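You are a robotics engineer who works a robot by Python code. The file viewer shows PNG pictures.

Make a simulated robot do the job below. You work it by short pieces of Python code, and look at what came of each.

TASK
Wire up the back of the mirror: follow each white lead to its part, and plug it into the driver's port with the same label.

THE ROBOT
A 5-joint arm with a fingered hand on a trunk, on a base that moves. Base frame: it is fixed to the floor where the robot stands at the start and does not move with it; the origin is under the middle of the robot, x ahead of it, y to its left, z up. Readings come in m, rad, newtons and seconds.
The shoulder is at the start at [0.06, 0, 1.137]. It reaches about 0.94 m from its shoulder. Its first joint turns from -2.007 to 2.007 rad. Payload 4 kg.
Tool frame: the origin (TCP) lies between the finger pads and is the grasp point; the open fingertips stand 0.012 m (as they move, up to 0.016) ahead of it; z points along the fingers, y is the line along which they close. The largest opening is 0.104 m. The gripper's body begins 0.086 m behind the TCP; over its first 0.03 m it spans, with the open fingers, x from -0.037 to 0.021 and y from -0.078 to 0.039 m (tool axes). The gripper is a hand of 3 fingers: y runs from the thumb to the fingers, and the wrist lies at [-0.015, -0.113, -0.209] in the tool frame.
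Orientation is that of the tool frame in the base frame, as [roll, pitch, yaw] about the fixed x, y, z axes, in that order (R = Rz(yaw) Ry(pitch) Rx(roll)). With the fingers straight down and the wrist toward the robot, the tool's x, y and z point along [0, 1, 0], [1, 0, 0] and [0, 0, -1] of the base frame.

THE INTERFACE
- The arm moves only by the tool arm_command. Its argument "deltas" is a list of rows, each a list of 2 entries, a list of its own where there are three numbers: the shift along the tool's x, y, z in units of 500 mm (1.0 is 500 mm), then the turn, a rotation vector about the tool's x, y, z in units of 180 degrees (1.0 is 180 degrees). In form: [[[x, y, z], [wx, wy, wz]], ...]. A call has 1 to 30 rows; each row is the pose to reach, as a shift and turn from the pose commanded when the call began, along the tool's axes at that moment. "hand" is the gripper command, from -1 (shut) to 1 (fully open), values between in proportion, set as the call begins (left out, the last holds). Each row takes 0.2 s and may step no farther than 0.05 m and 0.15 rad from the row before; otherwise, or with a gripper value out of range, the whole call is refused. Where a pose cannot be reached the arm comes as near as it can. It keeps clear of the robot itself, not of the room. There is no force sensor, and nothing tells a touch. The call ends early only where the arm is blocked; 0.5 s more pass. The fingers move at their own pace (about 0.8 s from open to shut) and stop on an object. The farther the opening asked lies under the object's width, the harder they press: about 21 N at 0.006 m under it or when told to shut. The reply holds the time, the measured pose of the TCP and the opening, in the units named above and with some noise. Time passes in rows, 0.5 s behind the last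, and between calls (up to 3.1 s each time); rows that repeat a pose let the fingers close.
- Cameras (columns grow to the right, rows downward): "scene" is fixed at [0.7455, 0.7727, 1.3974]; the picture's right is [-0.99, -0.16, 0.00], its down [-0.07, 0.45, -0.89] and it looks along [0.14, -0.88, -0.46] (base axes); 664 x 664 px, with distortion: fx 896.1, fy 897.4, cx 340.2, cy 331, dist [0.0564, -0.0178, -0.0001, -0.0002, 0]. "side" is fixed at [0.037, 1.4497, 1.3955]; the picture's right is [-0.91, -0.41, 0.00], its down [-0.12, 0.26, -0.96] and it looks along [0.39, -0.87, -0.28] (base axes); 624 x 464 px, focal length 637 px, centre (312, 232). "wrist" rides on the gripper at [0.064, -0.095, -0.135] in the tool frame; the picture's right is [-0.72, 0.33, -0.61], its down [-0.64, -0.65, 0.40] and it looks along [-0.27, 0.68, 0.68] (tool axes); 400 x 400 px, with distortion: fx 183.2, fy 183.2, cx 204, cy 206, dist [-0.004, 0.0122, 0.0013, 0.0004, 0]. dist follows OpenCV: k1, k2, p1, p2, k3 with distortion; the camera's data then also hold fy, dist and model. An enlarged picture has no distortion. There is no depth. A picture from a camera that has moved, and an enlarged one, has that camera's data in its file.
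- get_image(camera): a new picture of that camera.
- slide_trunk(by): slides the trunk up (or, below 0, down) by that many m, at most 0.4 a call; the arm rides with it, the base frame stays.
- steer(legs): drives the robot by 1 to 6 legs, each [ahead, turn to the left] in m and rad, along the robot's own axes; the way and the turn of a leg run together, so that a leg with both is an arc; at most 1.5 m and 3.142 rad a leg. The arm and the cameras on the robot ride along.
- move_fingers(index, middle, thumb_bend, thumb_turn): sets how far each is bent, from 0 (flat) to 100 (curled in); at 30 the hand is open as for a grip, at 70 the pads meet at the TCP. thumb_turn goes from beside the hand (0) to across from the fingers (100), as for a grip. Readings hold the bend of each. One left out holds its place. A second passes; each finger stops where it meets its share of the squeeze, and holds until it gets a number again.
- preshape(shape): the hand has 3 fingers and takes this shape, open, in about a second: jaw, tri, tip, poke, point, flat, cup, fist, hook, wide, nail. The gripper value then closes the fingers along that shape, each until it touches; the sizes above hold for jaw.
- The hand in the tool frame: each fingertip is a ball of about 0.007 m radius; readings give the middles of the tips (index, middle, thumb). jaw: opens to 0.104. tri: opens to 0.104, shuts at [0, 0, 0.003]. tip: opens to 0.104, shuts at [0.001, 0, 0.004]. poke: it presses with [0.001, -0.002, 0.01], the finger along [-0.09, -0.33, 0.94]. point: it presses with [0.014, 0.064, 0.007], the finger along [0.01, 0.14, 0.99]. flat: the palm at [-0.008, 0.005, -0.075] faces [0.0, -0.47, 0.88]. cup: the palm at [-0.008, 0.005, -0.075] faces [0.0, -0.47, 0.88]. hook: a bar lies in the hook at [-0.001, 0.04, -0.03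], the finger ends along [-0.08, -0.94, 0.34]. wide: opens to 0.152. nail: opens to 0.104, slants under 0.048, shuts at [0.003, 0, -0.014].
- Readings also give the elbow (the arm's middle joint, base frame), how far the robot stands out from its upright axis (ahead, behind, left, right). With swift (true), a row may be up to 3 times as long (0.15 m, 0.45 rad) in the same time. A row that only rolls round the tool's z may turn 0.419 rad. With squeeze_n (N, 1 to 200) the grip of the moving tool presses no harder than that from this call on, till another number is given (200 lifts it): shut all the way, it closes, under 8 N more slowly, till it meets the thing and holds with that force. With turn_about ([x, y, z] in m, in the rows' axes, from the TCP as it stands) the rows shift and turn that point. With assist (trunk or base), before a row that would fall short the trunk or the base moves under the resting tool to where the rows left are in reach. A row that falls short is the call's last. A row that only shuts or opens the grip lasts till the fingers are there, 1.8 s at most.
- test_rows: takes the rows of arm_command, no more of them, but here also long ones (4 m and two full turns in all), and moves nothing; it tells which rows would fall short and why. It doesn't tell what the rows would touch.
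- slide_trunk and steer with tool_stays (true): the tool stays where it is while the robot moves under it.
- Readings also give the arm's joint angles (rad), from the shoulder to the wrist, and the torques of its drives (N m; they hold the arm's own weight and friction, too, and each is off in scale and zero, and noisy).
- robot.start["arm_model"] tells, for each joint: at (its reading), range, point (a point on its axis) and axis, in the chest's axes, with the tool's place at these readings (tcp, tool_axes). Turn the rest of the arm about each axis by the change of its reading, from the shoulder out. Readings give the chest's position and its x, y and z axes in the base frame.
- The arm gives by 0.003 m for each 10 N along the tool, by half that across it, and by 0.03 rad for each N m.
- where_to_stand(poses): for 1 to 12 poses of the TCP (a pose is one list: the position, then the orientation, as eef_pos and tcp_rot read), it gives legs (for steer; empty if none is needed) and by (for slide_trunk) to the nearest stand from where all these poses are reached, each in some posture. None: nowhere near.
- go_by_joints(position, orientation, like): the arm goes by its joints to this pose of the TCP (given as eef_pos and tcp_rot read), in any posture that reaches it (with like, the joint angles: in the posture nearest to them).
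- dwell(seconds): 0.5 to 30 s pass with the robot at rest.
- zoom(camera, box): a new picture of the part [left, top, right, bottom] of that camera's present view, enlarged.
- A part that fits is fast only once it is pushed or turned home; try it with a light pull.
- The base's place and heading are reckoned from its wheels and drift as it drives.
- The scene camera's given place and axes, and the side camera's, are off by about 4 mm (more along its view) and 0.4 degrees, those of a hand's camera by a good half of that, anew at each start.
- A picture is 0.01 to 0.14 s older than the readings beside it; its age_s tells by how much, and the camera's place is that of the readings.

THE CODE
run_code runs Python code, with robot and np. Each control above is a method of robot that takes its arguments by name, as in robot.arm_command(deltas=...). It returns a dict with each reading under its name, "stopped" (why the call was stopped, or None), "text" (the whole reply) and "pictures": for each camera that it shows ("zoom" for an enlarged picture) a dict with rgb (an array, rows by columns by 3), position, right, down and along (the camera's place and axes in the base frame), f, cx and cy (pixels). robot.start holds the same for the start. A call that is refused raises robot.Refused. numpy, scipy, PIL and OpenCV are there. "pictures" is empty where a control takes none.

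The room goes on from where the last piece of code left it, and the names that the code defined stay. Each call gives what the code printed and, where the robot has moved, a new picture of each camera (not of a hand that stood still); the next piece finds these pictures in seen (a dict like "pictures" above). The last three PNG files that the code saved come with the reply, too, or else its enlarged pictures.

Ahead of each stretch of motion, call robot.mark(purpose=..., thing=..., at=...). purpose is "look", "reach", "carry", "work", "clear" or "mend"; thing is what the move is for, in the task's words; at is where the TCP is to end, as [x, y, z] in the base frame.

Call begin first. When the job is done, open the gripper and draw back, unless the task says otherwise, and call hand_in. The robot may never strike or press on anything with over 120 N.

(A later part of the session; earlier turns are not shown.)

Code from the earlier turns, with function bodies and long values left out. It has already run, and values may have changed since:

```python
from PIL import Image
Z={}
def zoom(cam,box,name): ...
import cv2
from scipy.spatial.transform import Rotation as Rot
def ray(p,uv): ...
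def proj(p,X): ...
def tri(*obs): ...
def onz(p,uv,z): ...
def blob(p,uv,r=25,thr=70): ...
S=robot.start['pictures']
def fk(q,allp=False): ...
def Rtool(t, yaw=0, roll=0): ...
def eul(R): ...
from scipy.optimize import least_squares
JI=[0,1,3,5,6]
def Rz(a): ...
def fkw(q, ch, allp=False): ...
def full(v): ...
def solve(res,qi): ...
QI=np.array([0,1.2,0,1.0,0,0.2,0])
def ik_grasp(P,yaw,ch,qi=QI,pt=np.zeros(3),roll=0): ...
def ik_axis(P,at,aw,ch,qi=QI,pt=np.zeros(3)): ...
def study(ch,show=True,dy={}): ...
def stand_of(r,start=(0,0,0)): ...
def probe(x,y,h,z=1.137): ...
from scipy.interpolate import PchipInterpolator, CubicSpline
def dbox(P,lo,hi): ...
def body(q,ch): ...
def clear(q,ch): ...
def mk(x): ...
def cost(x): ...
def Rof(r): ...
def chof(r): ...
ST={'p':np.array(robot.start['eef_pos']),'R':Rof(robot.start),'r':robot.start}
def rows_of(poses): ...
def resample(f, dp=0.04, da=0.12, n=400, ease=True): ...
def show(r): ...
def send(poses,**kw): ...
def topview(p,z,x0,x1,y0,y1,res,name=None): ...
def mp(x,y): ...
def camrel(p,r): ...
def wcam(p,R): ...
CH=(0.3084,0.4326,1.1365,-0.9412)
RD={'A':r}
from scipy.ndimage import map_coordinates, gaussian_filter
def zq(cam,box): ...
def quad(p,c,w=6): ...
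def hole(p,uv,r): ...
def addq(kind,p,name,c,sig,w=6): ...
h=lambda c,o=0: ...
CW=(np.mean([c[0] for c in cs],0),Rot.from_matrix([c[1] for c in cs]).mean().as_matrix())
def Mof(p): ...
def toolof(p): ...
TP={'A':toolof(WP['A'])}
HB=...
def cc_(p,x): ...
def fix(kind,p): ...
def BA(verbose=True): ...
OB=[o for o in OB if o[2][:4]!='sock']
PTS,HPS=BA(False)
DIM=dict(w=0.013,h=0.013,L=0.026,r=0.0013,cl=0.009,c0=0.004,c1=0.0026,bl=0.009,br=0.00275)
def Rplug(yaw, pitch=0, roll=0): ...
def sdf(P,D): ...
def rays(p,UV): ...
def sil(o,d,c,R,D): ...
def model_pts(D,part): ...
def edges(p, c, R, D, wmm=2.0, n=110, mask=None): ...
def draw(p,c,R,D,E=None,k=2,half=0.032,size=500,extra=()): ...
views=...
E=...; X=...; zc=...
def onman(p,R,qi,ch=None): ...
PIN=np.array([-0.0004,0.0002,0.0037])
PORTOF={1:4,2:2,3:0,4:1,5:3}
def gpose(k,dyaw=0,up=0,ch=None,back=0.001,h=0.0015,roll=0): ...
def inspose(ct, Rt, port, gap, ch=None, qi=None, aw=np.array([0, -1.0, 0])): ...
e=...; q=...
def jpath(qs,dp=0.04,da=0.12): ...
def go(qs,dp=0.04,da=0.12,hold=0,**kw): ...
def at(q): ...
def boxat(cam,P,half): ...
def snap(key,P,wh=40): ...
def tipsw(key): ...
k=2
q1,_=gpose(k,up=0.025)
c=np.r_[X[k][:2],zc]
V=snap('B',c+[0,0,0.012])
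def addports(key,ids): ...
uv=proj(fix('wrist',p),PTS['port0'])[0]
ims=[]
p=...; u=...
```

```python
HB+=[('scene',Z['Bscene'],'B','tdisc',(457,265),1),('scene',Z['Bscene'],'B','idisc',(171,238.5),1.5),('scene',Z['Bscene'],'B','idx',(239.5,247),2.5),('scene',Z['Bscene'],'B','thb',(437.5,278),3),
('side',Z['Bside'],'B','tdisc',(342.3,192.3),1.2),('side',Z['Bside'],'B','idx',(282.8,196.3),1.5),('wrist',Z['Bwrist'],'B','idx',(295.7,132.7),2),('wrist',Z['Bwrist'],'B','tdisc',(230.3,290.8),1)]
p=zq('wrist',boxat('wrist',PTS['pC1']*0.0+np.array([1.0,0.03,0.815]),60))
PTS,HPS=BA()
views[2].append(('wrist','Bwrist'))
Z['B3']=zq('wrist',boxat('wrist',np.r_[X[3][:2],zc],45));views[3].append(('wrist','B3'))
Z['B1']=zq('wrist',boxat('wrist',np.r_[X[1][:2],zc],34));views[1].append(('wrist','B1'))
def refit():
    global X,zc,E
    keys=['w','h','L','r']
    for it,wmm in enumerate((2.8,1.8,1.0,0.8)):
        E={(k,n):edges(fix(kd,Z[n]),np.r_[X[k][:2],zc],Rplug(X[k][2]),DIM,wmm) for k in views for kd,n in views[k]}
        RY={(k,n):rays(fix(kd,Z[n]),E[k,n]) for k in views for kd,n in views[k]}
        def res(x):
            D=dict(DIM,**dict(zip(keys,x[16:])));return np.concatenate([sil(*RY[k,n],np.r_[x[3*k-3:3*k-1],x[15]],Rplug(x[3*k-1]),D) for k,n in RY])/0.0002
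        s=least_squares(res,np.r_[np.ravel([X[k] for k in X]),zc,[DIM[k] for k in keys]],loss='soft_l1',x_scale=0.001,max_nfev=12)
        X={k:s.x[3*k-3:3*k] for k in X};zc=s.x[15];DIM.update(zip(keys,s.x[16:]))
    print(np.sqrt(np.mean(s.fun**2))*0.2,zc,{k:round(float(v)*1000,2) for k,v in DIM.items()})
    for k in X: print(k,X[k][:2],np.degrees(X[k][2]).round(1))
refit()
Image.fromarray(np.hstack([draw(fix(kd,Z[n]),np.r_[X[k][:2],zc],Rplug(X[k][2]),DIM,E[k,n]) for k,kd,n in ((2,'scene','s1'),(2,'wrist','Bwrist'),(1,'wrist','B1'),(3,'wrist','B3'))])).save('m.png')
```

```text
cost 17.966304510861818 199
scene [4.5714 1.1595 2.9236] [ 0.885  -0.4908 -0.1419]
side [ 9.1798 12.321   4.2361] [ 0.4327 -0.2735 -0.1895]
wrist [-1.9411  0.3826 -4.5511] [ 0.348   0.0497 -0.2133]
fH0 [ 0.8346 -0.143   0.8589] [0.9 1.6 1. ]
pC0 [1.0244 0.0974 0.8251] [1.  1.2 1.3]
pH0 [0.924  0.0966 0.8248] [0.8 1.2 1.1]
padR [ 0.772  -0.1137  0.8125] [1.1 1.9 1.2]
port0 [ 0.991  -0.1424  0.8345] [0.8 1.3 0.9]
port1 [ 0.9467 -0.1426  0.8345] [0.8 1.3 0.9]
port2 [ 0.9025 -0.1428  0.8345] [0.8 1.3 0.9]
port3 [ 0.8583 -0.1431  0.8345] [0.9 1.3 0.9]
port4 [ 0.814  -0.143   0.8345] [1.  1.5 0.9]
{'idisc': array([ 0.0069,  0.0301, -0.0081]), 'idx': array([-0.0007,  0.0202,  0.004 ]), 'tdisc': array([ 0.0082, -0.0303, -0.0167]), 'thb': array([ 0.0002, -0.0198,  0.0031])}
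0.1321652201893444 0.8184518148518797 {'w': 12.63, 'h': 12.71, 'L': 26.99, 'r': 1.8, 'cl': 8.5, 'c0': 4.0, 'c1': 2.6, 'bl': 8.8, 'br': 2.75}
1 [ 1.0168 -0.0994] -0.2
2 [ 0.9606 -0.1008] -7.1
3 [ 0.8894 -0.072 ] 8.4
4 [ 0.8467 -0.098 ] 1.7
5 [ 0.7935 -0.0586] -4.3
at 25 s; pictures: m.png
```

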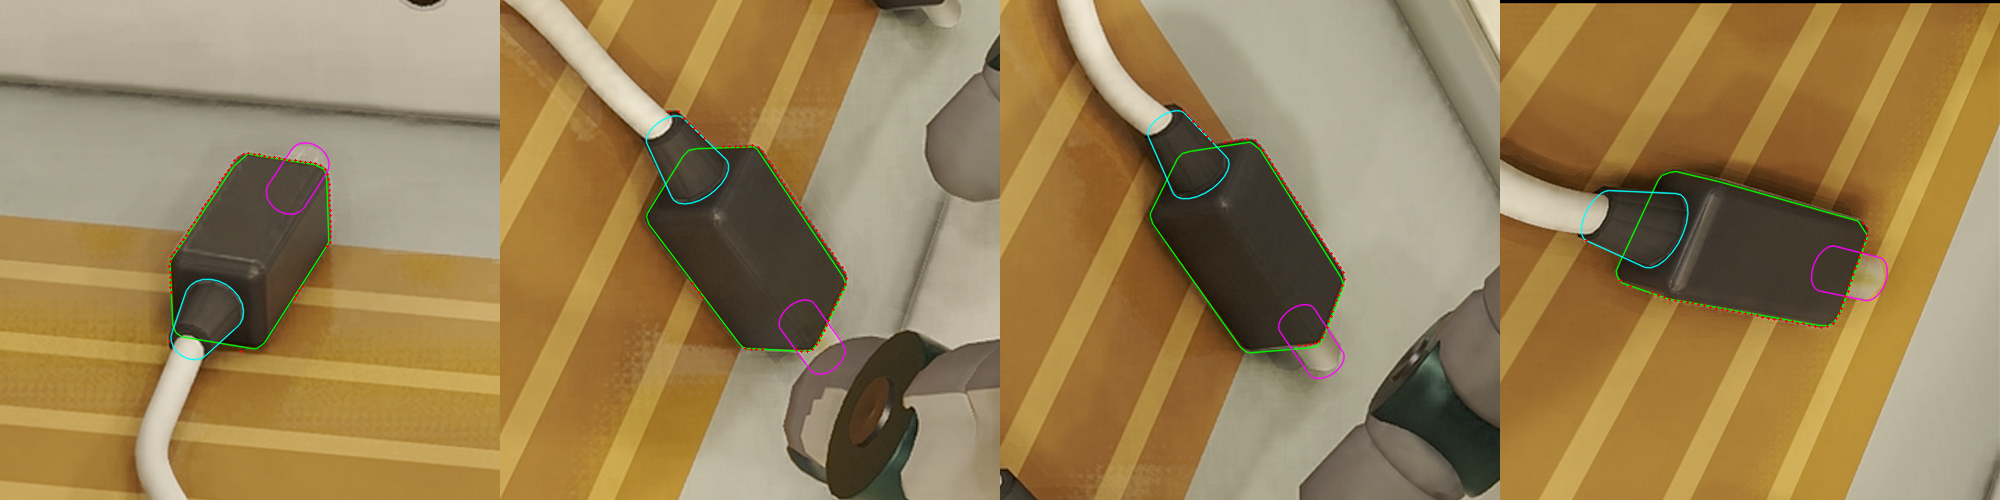

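```python
def offs(key):
    # true pinch point minus the commanded one
    return TP[key][0]+TP[key][1]@PIN-(ST['p']+ST['R']@PIN)
def gtarget(k,off,dyaw=0,up=0,back=0.001,h=0.002,side=0):
    Rp=Rplug(X[k][2]);P=np.r_[X[k][:2],zc+h+up]-back*Rp[:,1]-side*Rp[:,0]-off
    q,e=ik_grasp(P,X[k][2]+np.radians(dyaw),CH,ST['q'],pt=PIN);assert e<1e-5;return q
off=offs('B');print(off)
k=2;qg=gtarget(k,off)
robot.mark(purpose='reach',thing='SENSOR lead plug',at=at(qg))
r=go([qg],dp=0.008)
c=np.r_[X[k][:2],zc];V=snap('C',c)
print('pinch - plug',(TP['C'][0]+TP['C'][1]@PIN-c)@Rplug(X[k][2])*1000)
Image.fromarray(np.hstack([draw(p,c,Rplug(X[k][2]),DIM,half=0.04,size=600,extra=[(t,0.007) for t in tipsw('C')]) for p in V])).save('m.png')
d=(TP['C'][0]+TP['C'][1]@PIN-c)@Rplug(X[k][2])*1000
if abs(d[0])<1.5 and abs(d[1]+1)<2 and 0.3<d[2]<3.2:
    r=send([(ST['p'],ST['R'])],hand=-1);print(r['fingertips'],r['bend'])
    V=snap('D',c)
    Image.fromarray(np.hstack([draw(p,c,Rplug(X[k][2]),DIM,half=0.04,size=600,extra=[(t,0.007) for t in tipsw('D')]) for p in V])).save('m2.png')
```

```text
[-0.0009 -0.0007  0.0008]
t 26.2 stopped None p [0.961, -0.0979, 0.8258] rot [-3.139, 0.452, 1.448] w 0.0247 q [-0.291, 1.279, 0.0, 0.922, 0.0, 0.171, -0.681]
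  off [-0.7606 -0.7724  2.9786] mm [-0.034   0.1389 -0.0064] deg
C tool - commanded [-2.0784 -0.4604  0.7388] [-0.1029  0.1293 -0.0366]
pinch - plug [ 1.1523 -1.051   1.9565]
t 27.3 stopped None p [0.9611, -0.0979, 0.8259] rot [-3.141, 0.452, 1.447] w 0.0098 q [-0.291, 1.279, 0.0, 0.922, 0.0, 0.171, -0.681]
  off [-0.6606 -0.7724  3.0786] mm [-0.0466  0.0366 -0.0137] deg
[[0.0012, 0.0095, 0.0045], [-0.0089, -0.0031, -0.0488], [-0.0002, -0.0125, 0.0037]] [68.0, 94.0, 66.0, 100.0]
D tool - commanded [-2.1832 -0.2473  0.6168] [-0.0941  0.1312 -0.0374]
at 27 s; pictures: scene, wrist, side, m.png, m2.png
```

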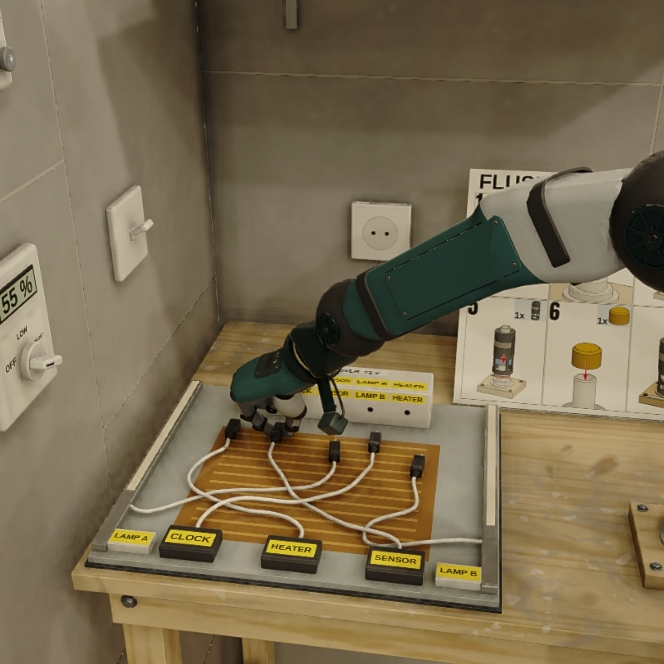

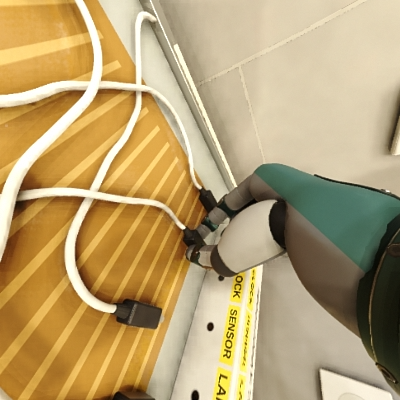

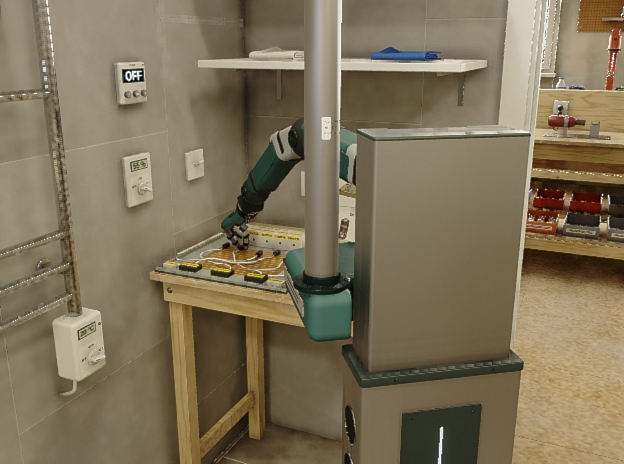

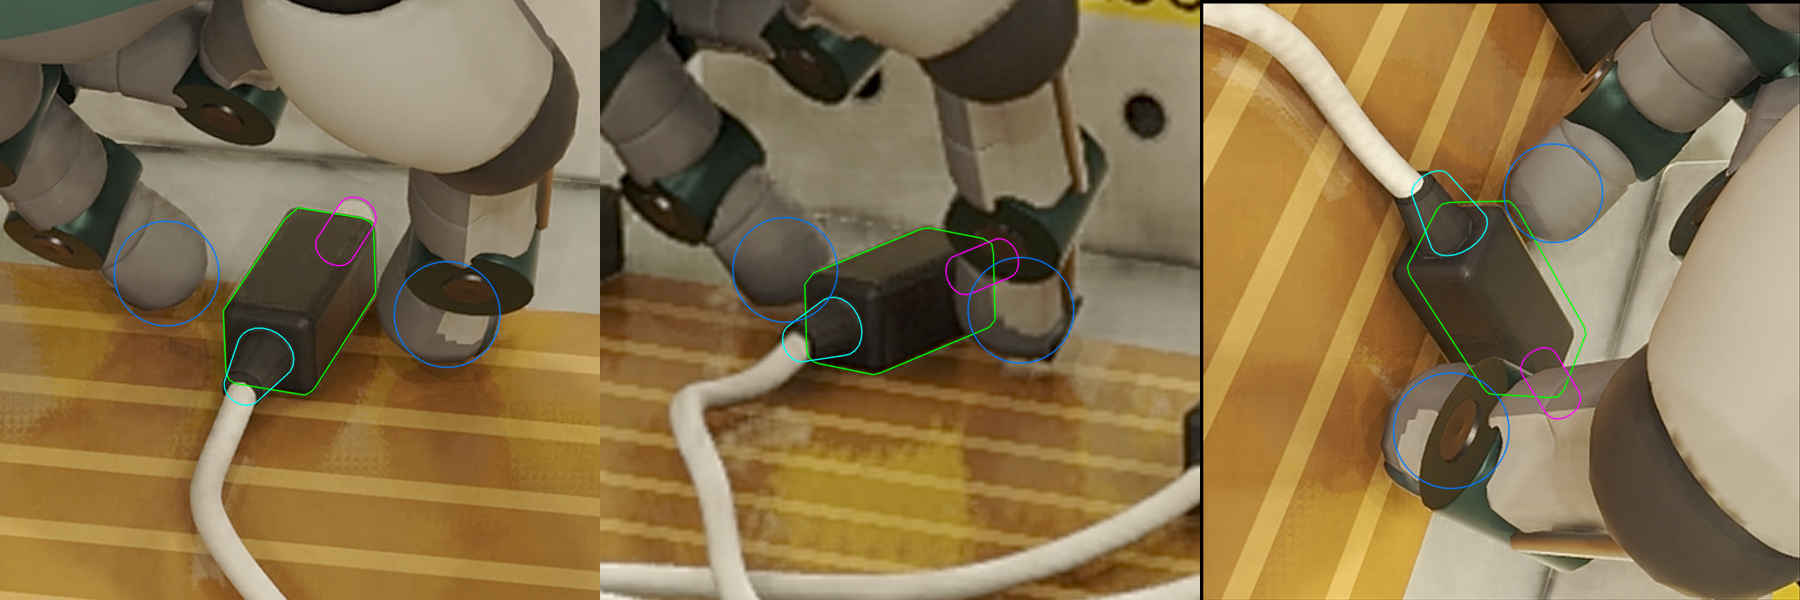

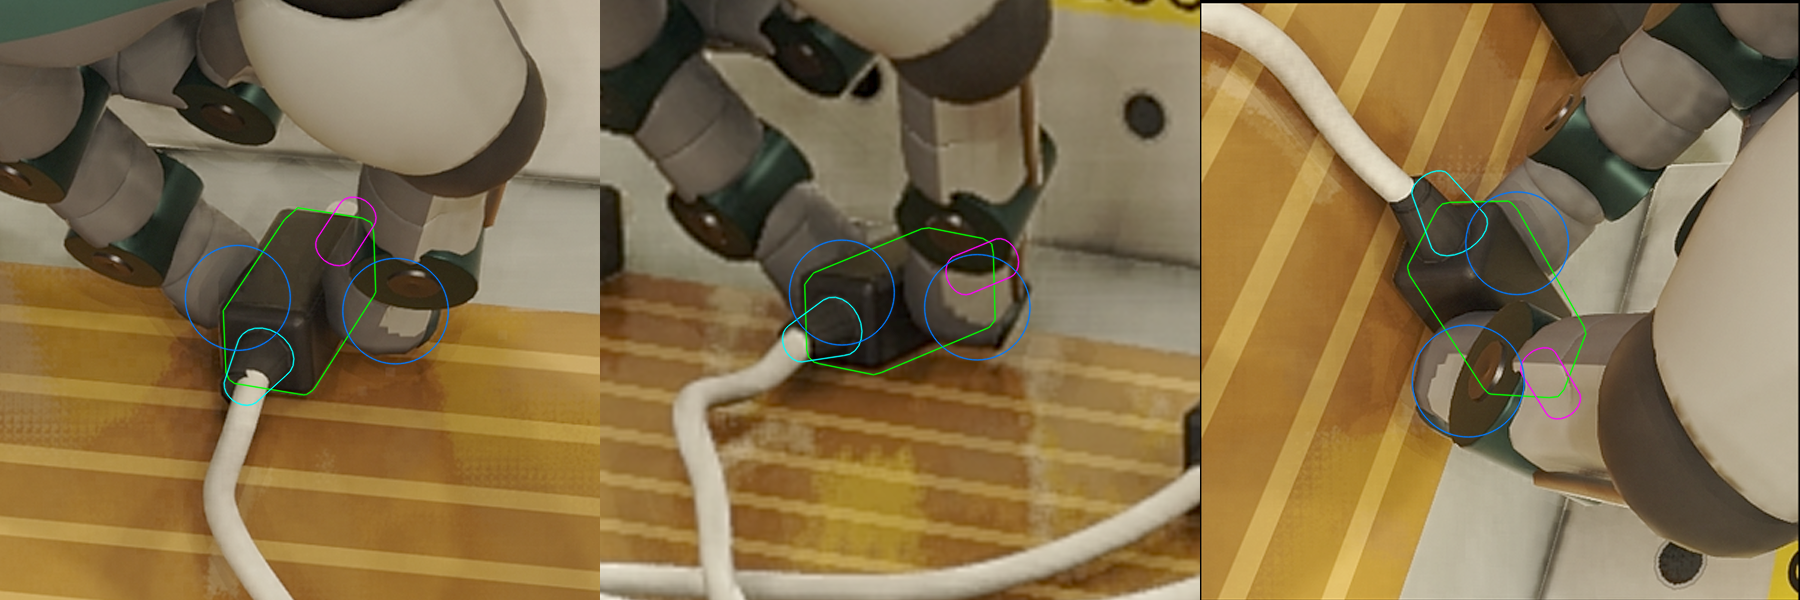

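```python
def wristfix(key,ids,pics=None):
    # pose of the wrist camera from the ports it sees; returns a correction for this stop's wrist pictures
    obs=[]
    for i in ids:
        P=PTS['port%d'%i];p=zq('wrist',boxat('wrist',P,34));pf=fix('wrist',p);uv=proj(pf,P)[0];sc=p['f']/((P-pf['position'])@pf['along'])
        r_=int(sc*0.0065)
        if min(uv.min(),399-uv.max())<r_+12: print('port',i,'out of view');continue
        u=hole(p,uv,r_);obs.append((pf,P,u,sc,i,p))
    f=lambda x:np.r_[np.concatenate([(proj(cc_(pf,x),P)[0]-u)/sc/0.00015 for pf,P,u,sc,i,p in obs]),x[:3]/0.0015,x[3:]/0.003]
    s=least_squares(f,np.zeros(6),x_scale=0.001,loss='soft_l1');print('wristfix',s.x[:3]*1000,np.degrees(s.x[3:]),'res mm',(s.fun[:-6]*0.15).round(2));WF[key]=s.x;WOBS[key]=obs
    return s.x
WF={};WOBS={}
def cams(key):
    return [fix('scene',Z[key+'scene']),fix('side',Z[key+'side']),cc_(fix('wrist',Z[key+'wrist']),WF.get(key,np.zeros(6)))]
def toolvis(key):
    # tool pose that goes with the corrected wrist camera
    a=fix('wrist',Z[key+'wrist']);b=cc_(a,WF.get(key,np.zeros(6)));dR=Mof(b)@Mof(a).T
    return b['position']+dR@(TP[key][0]-a['position']),dR@TP[key][1]
def thumbmask(p,key):
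    tp,R=toolvis(key);t=np.array(RD[key]['fingertips'][2]);seg=[(t,0.0078),(t+[0.001,-0.009,-0.019],0.0095),(t+[0,-0.016,-0.04],0.012),(t+[0,-0.028,-0.06],0.018)]
    C=[]
    for (a,ra),(b,rb) in zip(seg,seg[1:]):
        for s in np.linspace(0,1,8):
            P=tp+R@(a+(b-a)*s);C.append((*proj(p,P)[0],(ra+(rb-ra)*s)*p['f']/((P-p['position'])@p['along'])))
    C=np.array(C);return lambda a:bool((np.hypot(C[:,0]-a[0],C[:,1]-a[1])<C[:,2]).any())
def edges(p,c,R,D,wmm=2.0,n=130,mask=None):
    sc=p['f']/((c-p['position'])@p['along']);w=wmm*1e-3*sc
    rgb=gaussian_filter(p['rgb'].astype(float),(0.7,0.7,0));im=rgb.max(2)
    H={k:cv2.convexHull(proj(p,c+model_pts(D,k)@R.T).astype(np.float32))[:,0] for k in('box','cone')};out=[]
    m0=np.zeros(im.shape,np.uint8);cv2.fillConvexPoly(m0,np.round(H['box']).astype(np.int32),1);dark=np.percentile(im[m0>0],40)
    for k,hh in H.items():
        oth=H['cone' if k=='box' else 'box'];hh=np.r_[hh,hh[:1]];L=np.r_[0,np.cumsum(np.linalg.norm(np.diff(hh,axis=0),axis=1))];m=hh.mean(0)
        f=lambda s:np.array([np.interp(s%L[-1],L,hh[:,0]),np.interp(s%L[-1],L,hh[:,1])])
        for s in np.linspace(0,L[-1],n if k=='box' else n//3,endpoint=False):
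            a=f(s)
            if cv2.pointPolygonTest(oth,(float(a[0]),float(a[1])),True)>-0.0006*sc: continue
            if mask is not None and mask(a): continue
            d=f(s+1)-f(s-1);nn=np.array([d[1],-d[0]])/np.linalg.norm(d);nn*=np.sign(nn@(a-m))
            ts=np.arange(-w-1.5,w+1.5,0.25);P=a+ts[:,None]*nn
            if P.min()<1 or P[:,0].max()>im.shape[1]-2 or P[:,1].max()>im.shape[0]-2: continue
            v=map_coordinates(im,[P[:,1],P[:,0]],order=1);gd=np.gradient(v)*4;j=np.argmax(gd)
            if gd[j]<4.5 or j<4 or j>len(ts)-5 or v[max(j-9,0)]>dark+32: continue
            lo=max(j-4,0);gg=np.maximum(gd[lo:j+5],0);out.append((P[lo:j+5]*gg[:,None]).sum(0)/gg.sum())
    return np.array(out).reshape(-1,2)
def fitplug(key,c,R,ws=(2.2,1.4,0.8,0.5),sig=(0.003,0.1),name='m.png',pts=(),use=(0,1,2),thumb=True):
    V=cams(key);c0,R0_=c.copy(),R.copy();x=np.zeros(6);M=[thumbmask(p,key) if thumb else None for p in V]
    for wmm in ws:
        Ev=[edges(p,c,R,DIM,wmm,mask=m) if i in use else np.zeros((0,2)) for i,(p,m) in enumerate(zip(V,M))];RY=[rays(p,e) for p,e in zip(V,Ev) if len(e)]
        def res(x):
            c_=c0+x[:3];R_=Rot.from_rotvec(x[3:]).as_matrix()@R0_
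            e=[sil(*ry,c_,R_,DIM)/0.0002 for ry in RY]
            for i,loc,uv in pts: e.append((proj(V[i],c_+R_@np.array(loc))[0]-uv)/V[i]['f']*((c_-V[i]['position'])@V[i]['along'])/0.00006)
            return np.r_[np.concatenate(e),x[:3]/sig[0],x[3:]/sig[1]]
        s=least_squares(res,x,loss='cauchy',x_scale=[.001]*3+[.05]*3,max_nfev=20);x=s.x;c=c0+x[:3];R=Rot.from_rotvec(x[3:]).as_matrix()@R0_
    print(key,'edges',[len(e) for e in Ev],'median res mm',round(np.median(np.abs(s.fun))*0.2,3),'c',c,'yaw %.1f pitch %.1f roll %.1f'%(np.degrees(np.arctan2(R[0,1],-R[1,1])),np.degrees(np.arcsin(R[2,1])),np.degrees(np.arcsin(R[2,0]))))
    if name: Image.fromarray(np.hstack([draw(p,c,R,DIM,e,half=0.03,size=640,extra=[(PTS['port%d'%i],0.0033) for i in range(5)]) for p,e in zip(V,Ev)])).save(name)
    return c,R
wristfix('D',[1,2,3])
print('tool(vis)-commanded',(toolvis('D')[0]-ST['p'])*1000)
cD,RD_=fitplug('D',np.r_[X[2][:2],zc],Rplug(X[2][2]+0.05))
```

```text
port 3 out of view
wristfix [2.5028 4.6909 9.9168] [-0.0474  0.012  -0.0559] res mm [-0.06  0.08  0.08 -0.06]
tool(vis)-commanded [  1.0613 -10.6467  -2.4135]
D edges [79, 60, 9] median res mm 0.047 c [ 0.9611 -0.0998  0.819 ] yaw -5.0 pitch -0.3 roll 1.6
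at 27 s; pictures: m.png
```

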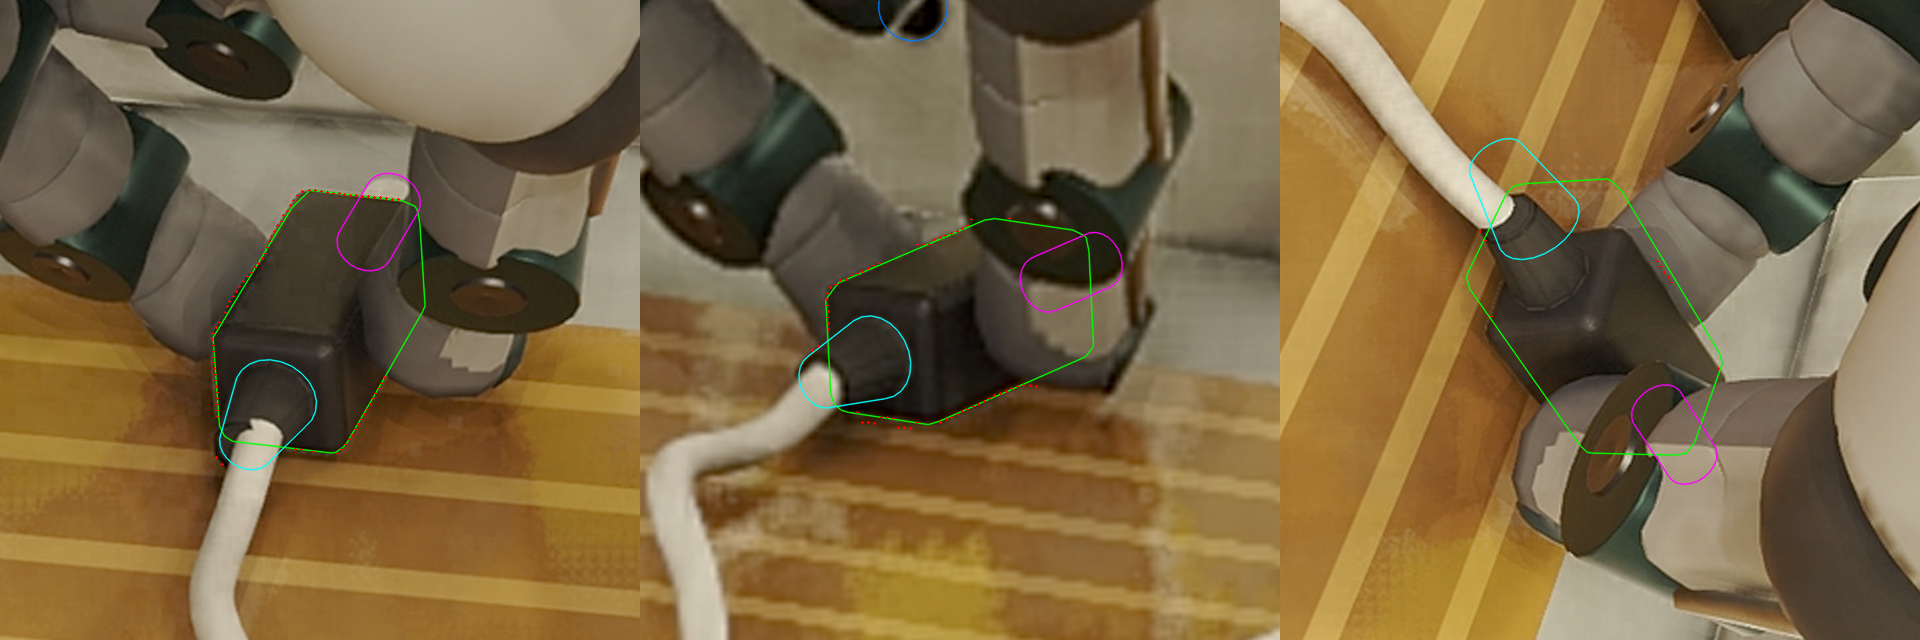

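```python
def hole2(p,uv,sc):
    g=p['rgb'].astype(float).max(2);r=int(sc*0.009);u,v=int(uv[0]),int(uv[1]);x0,y0=max(u-r,0),max(v-r,0);s=g[y0:v+r+1,x0:u+r+1]
    if s.size<100: return None
    hi=np.percentile(s,75);thr=0.55*hi;n,lab,st,cen=cv2.connectedComponentsWithStats((gaussian_filter(s,0.8)<thr).astype(np.uint8));best=None
    for j in range(1,n):
        x,y,w,h_,a=st[j]
        if x==0 or y==0 or x+w>=s.shape[1] or y+h_>=s.shape[0] or not(8<a/(sc*1e-3)**2<45): continue
        cs=cv2.findContours((lab==j).astype(np.uint8),cv2.RETR_EXTERNAL,cv2.CHAIN_APPROX_NONE)[0][0];el=cv2.fitEllipse(cs)
        if abs(cv2.contourArea(cs)/(np.pi*el[1][0]*el[1][1]/4)-1)>0.05: continue
        c=np.array(el[0])+[x0,y0]
        if best is None or np.linalg.norm(c-uv)<np.linalg.norm(best-uv): best=c
    return best
def wristfix(key,ids=range(5)):
    obs=[]
    for i in ids:
        P=PTS['port%d'%i];uv=proj(fix('wrist',robot.get_image(camera='wrist')['pictures']['wrist']),P)[0]
        if uv.min()<4 or uv.max()>396: continue
        p=zq('wrist',boxat('wrist',P,34));pf=fix('wrist',p);uv=proj(pf,P)[0];sc=p['f']/((P-pf['position'])@pf['along']);u=hole2(p,uv,sc)
        if u is not None and np.linalg.norm(u-uv)/sc<0.005: obs.append((pf,P,u,sc,i,p))
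    if not obs: print('no port seen');WF[key]=np.zeros(6);return
    f=lambda x:np.r_[np.concatenate([(proj(cc_(pf,x),P)[0]-u)/sc/0.0002 for pf,P,u,sc,i,p in obs]),x[:3]/0.0013,x[3:]/0.003]
    s=least_squares(f,np.zeros(6),x_scale=0.001);WF[key]=s.x;WOBS[key]=obs
    print('wristfix ports',[o[4] for o in obs],s.x[:3]*1000,np.degrees(s.x[3:]),'res mm',(s.fun[:-6]*0.2).round(2),'| tool(vis)-commanded',(toolvis(key)[0]-ST['p'])*1000)
wristfix('D')
cD,RD_=fitplug('D',cD,RD_)
tp,Rv=toolvis('D');print('in tool',Rv.T@(cD-tp)*1000,Rv.T@RD_)
```

```text
wristfix ports [2] [ 1.9595 -1.0097  0.5891] [ 0.0697  0.0968 -0.066 ] res mm [ 0.05 -0.02] | tool(vis)-commanded [-0.2473 -0.7688  2.3943]
D edges [77, 59, 42] median res mm 0.066 c [ 0.9611 -0.0997  0.8191] yaw -5.1 pitch -0.1 roll 1.8
in tool [ 1.0566 -0.197   6.3103] [[-0.0443 -0.8969 -0.44  ]
 [-0.999   0.0347  0.0298]
 [-0.0115  0.4409 -0.8975]]
at 27 s; pictures: m.png
```

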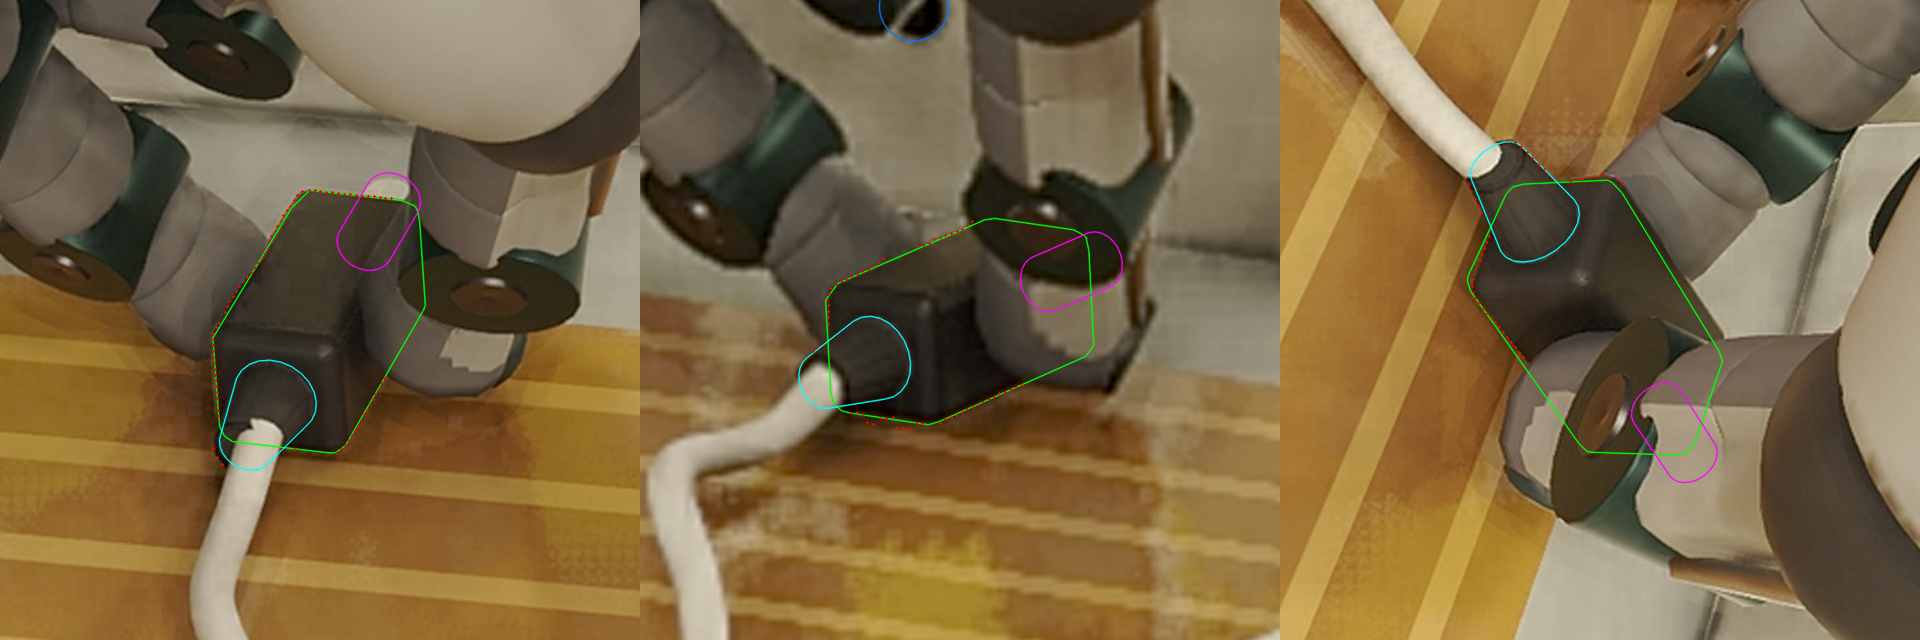

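```python
AW=np.array([0.004,-1,0]);AW/=np.linalg.norm(AW)
HOLD={}
def sethold(key,c,R,visual=True):
    tp,Rv=toolvis(key) if visual else (ST['p'],ST['R'])
    HOLD['c']=Rv.T@(c-tp);HOLD['R']=Rv.T@R
def qplug(c,a,qi=None):
    q,e=ik_axis(np.array(c),HOLD['R'][:,1],a/np.linalg.norm(a),CH,ST['q'] if qi is None else qi,pt=HOLD['c']);assert e<1e-5,e;return q
def cport(i,gap): return PTS['port%d'%i]-AW*(DIM['L']/2+gap)
def held(q=None):
    p,R=(ST['p'],ST['R']) if q is None else fkw(q,CH);return p+R@HOLD['c'],R@HOLD['R']
sethold('D',cD,RD_)
a0=RD_[:,1]
qs=[qplug([0.958,-0.1,0.830],0.85*a0+0.15*AW),qplug([0.935,-0.104,0.836],0.4*a0+0.6*AW),qplug([0.908,-0.110,0.8355],AW),qplug(cport(2,0.0138),AW)]
for q in qs: print(q[JI].round(2),{k:round(float(v),3) for k,v in clear(q,CH).items() if v<0.1})
robot.mark(purpose='carry',thing='SENSOR lead plug',at=at(qs[-1]))
r=go(qs,dp=0.012,da=0.06)
c,R=held();V=snap('E',c);wristfix('E');cE,RE=fitplug('E',c,R)
def report(c,R,i):
    tip=c+R[:,1]*(DIM['L']/2+DIM['bl']);d=tip-PTS['port%d'%i];ax=np.cross([0,0,1],AW)
    print('tip from port: x %.2f  out %.2f  z %.2f mm; nose gap %.2f mm; yaw err %.1f pitch %.1f'%(d@ax*1000,-d@AW*1000,d[2]*1000,(-d@AW+DIM['bl'])*1000,np.degrees(np.arcsin(R[:,1]@ax)),np.degrees(np.arcsin(R[2,1]))))
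report(cE,RE,2)
```

```text
[-0.29  1.26  0.91  0.22 -0.7 ] {'top': 0.008, 'wallx': 0.066}
[-0.27  1.23  0.94  0.3  -0.78] {'top': 0.009, 'wallx': 0.089}
[-0.25  1.2   0.99  0.34 -0.86] {'top': 0.004}
[-0.24  1.2   0.98  0.35 -0.87] {'top': 0.002}
t 29.5 stopped None p [0.9026, -0.1141, 0.8414] rot [-2.914, 0.448, 1.638] w 0.0099 q [-0.236, 1.194, 0.0, 0.983, 0.0, 0.36, -0.869]
  off [-1.2479 -0.3808  0.9395] mm [ 0.3236  0.3441 -0.1402] deg
E tool - commanded [-2.0728 -0.5793  2.7289] [ 0.2655  0.3312 -0.1704]
wristfix ports [3, 4] [ 0.5338 -0.2731  1.3171] [0.0419 0.0705 0.0344] res mm [ 0.05  0.11 -0.04 -0.11] | tool(vis)-commanded [-0.6949 -1.3125  2.4489]
E edges [78, 65, 74] median res mm 0.059 c [ 0.9025 -0.1169  0.8371] yaw -0.1 pitch 0.5 roll 13.5
tip from port: x 0.01  out 3.66  z 2.80 mm; nose gap 12.46 mm; yaw err -0.4 pitch 0.5
at 30 s; pictures: scene, wrist, side, m.png
```

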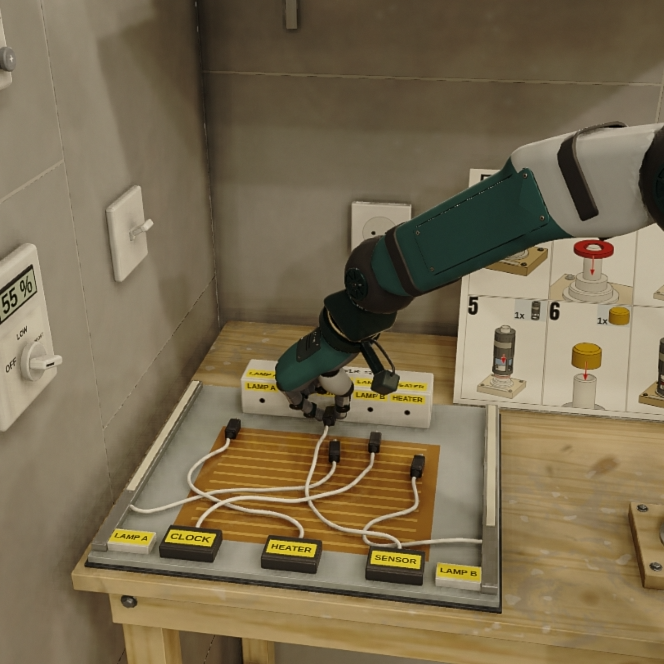

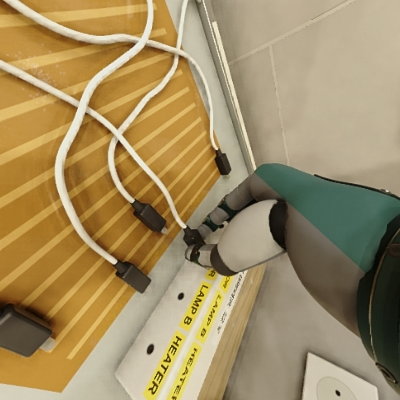

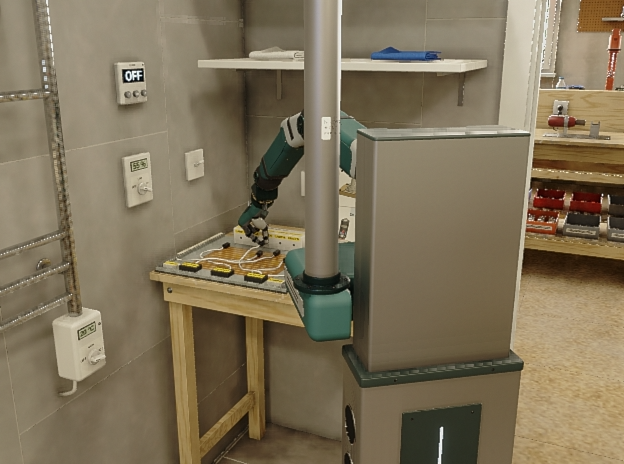

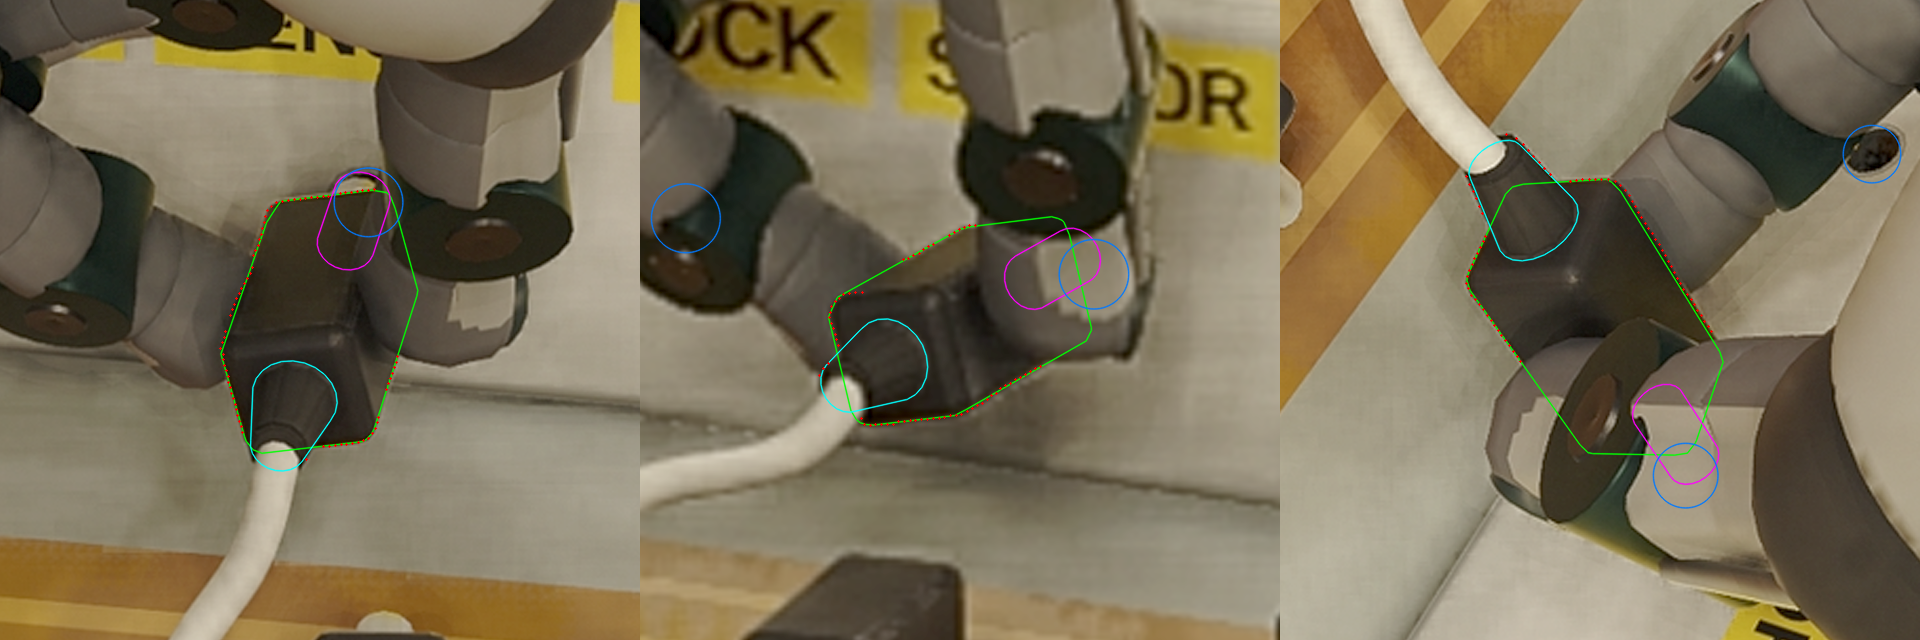

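```python
sethold('E',cE,RE,visual=False)
qs=[qplug(cport(2,0.0118)+[0,0,0.0005],AW),qplug(cport(2,0.0098),AW)]
robot.mark(purpose='carry',thing='SENSOR lead plug',at=at(qs[-1]))
r=go(qs,dp=0.002,da=0.03)
c,R=held();V=snap('F',c);wristfix('F');cF,RF=fitplug('F',c,R);report(cF,RF,2);print(r['joint torques'])
```

```text
t 31.3 stopped None p [0.9031, -0.1165, 0.8397] rot [-2.903, 0.444, 1.648] w 0.0102 q [-0.234, 1.213, 0.0, 0.949, 0.0, 0.387, -0.88]
  off [-0.6532 -0.094   1.829 ] mm [-0.0258 -0.2221 -0.2028] deg
F tool - commanded [-1.3341  0.5037  2.8718] [ 0.024  -0.044  -0.1796]
wristfix ports [3, 4] [0.4937 0.7004 1.2926] [-0.0085  0.0693  0.0303] res mm [ 0.03  0.16 -0.02 -0.14] | tool(vis)-commanded [-0.7626 -1.0099  2.6401]
F edges [82, 58, 71] median res mm 0.093 c [ 0.9025 -0.1191  0.8345] yaw -2.0 pitch 1.1 roll 14.2
tip from port: x -0.79  out 1.50  z 0.42 mm; nose gap 10.30 mm; yaw err -2.2 pitch 1.1
[0.66, -22.87, -0.19, -7.55, 0.04, -0.65, -0.05]
at 32 s; pictures: scene, wrist, side, m.png
```

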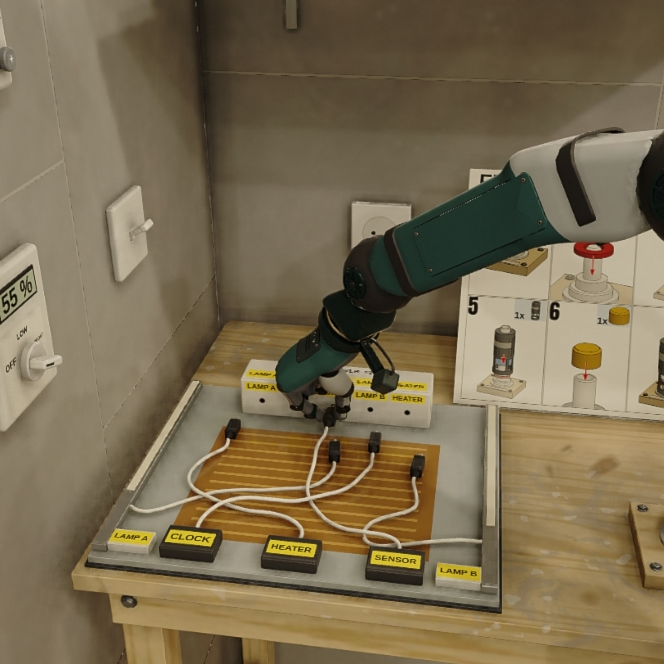

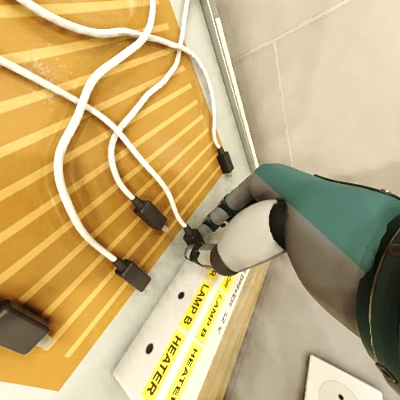

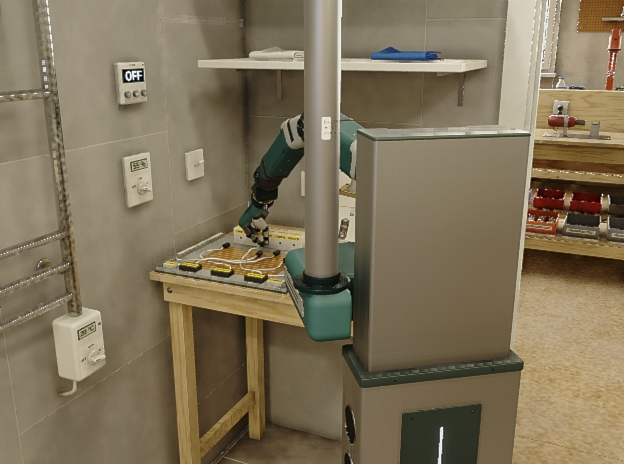

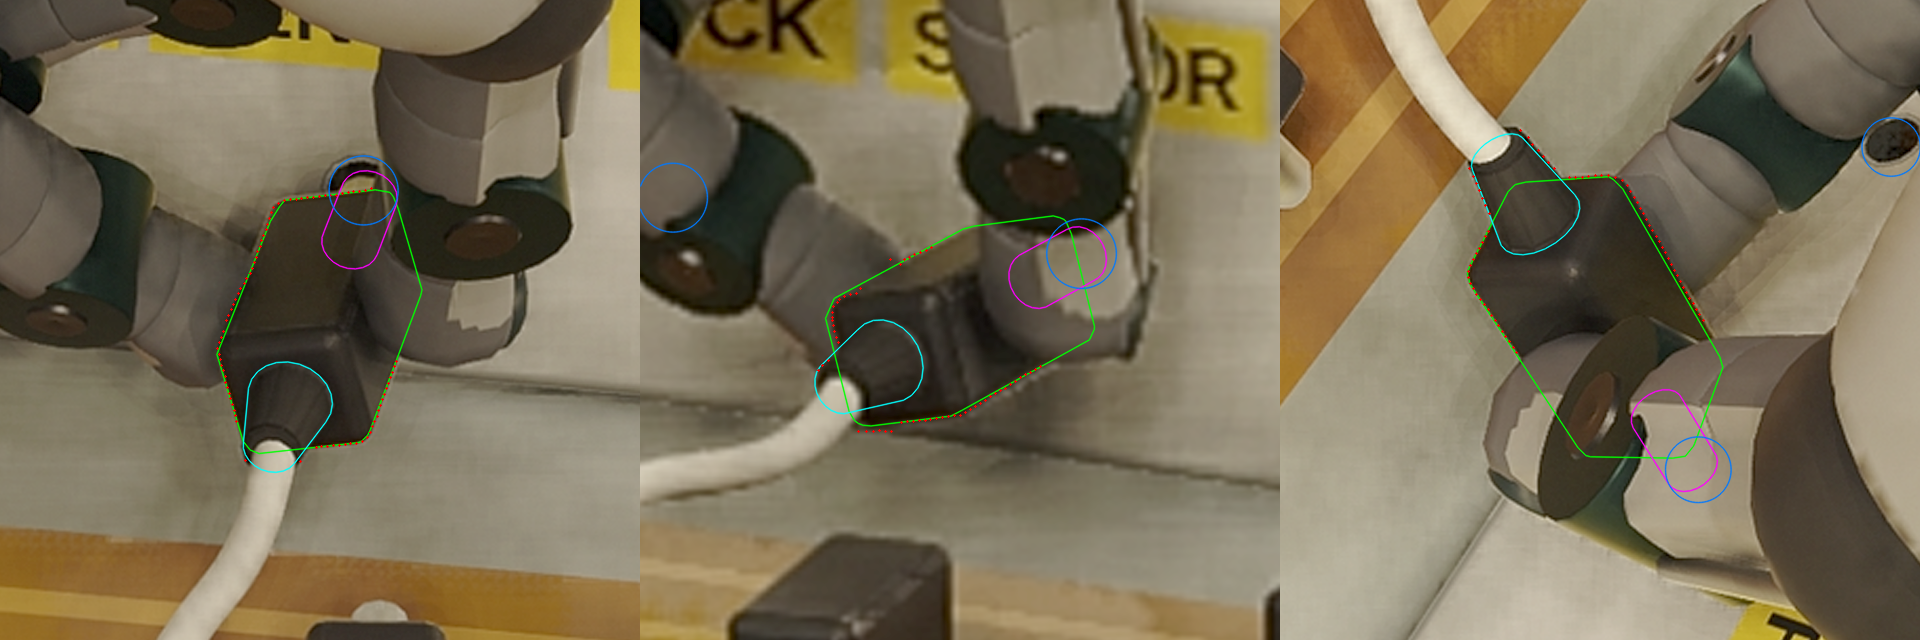

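```python
def fitplug(key,c,R,ws=(2.2,1.4,0.8,0.5),sig=(0.003,0.1),name='m.png',use=(0,1,2),thumb=True,n_=0.0006):
    V0=cams(key);c0,R0_=c.copy(),R.copy();x=np.zeros(11);M=[thumbmask(p,key) if thumb else None for p in V0]
    def VV(x): return [V0[0],cc_(V0[1],np.r_[x[6:8],0,0,0,0]),cc_(V0[2],np.r_[x[8:11],0,0,0])]
    for wmm in ws:
        Ev=[edges(p,c,R,DIM,wmm,mask=m) if i in use else np.zeros((0,2)) for i,(p,m) in enumerate(zip(VV(x),M))];RY=[(i,rays(p,e)[1]) for i,(p,e) in enumerate(zip(V0,Ev)) if len(e)]
        def res(x):
            c_=c0+x[:3];R_=Rot.from_rotvec(x[3:6]).as_matrix()@R0_;V=VV(x)
            e=np.concatenate([sil(V[i]['position'],d,c_,R_,DIM)/0.0002 for i,d in RY]);e=np.sign(e)*np.sqrt(np.log1p(e**2))*0.6
            return np.r_[e,x[:3]/sig[0],x[3:6]/sig[1],x[6:8]/0.0002,x[8:]/n_]
        s=least_squares(res,x,x_scale=[.001]*3+[.05]*3+[.001]*5,max_nfev=20);x=s.x;c=c0+x[:3];R=Rot.from_rotvec(x[3:6]).as_matrix()@R0_
    print(key,'edges',[len(e) for e in Ev],'median res mm',round(np.median(np.abs(s.fun))*0.2/0.6,3),'c',c,'yaw %.1f pitch %.1f roll %.1f'%(np.degrees(np.arctan2(R[0,1],-R[1,1])),np.degrees(np.arcsin(R[2,1])),np.degrees(np.arcsin(R[2,0]))),'shifts',(x[6:]*1000).round(2))
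    if name: Image.fromarray(np.hstack([draw(p,c,R,DIM,e,half=0.03,size=640,extra=[(PTS['port%d'%i],0.0033) for i in range(5)]) for p,e in zip(VV(x),Ev)])).save(name)
    return c,R
cE,RE=fitplug('E',cE,RE,name=None);report(cE,RE,2)
cF,RF=fitplug('F',cF,RF,name='m2.png');report(cF,RF,2)
tip=cF+RF[:,1]*(DIM['L']/2+DIM['bl'])-PTS['port2']
assert abs(tip[0])<0.0007 and abs(tip[2])<0.0008
sethold('F',cF,RF,visual=False)
qs=[qplug(cport(2,g),AW) for g in (0.0085,0.004,-0.002)]
robot.mark(purpose='work',thing='SENSOR lead plug into the SENSOR port',at=at(qs[-1]))
r=go(qs,dp=0.0025,da=0.03);print(r['joint torques'])
V=snap('G',cport(2,0));wristfix('G');cG,RG=fitplug('G',cport(2,0.001),held()[1],ws=(3,2,1.2,0.8,0.5));report(cG,RG,2)
```

```text
E edges [78, 68, 74] median res mm 0.046 c [ 0.9025 -0.1169  0.8371] yaw -0.2 pitch 0.6 roll 13.7 shifts [-0.12  0.03 -0.08  0.1   0.22]
tip from port: x -0.04  out 3.63  z 2.80 mm; nose gap 12.43 mm; yaw err -0.4 pitch 0.6
F edges [83, 54, 71] median res mm 0.072 c [ 0.9024 -0.1192  0.8345] yaw -2.3 pitch 1.3 roll 14.5 shifts [-0.15  0.05 -0.17  0.25  0.22]
tip from port: x -1.03  out 1.40  z 0.47 mm; nose gap 10.20 mm; yaw err -2.5 pitch 1.3
Traceback (most recent call last):
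  File "code35", line 18, in <module>
    assert abs(tip[0])<0.0007 and abs(tip[2])<0.0008
           ^^^^^^^^^^^^^^^^^^^^^^^^^^^^^^^^^^^^^^^^^
AssertionError
at 32 s; pictures: m2.png
```

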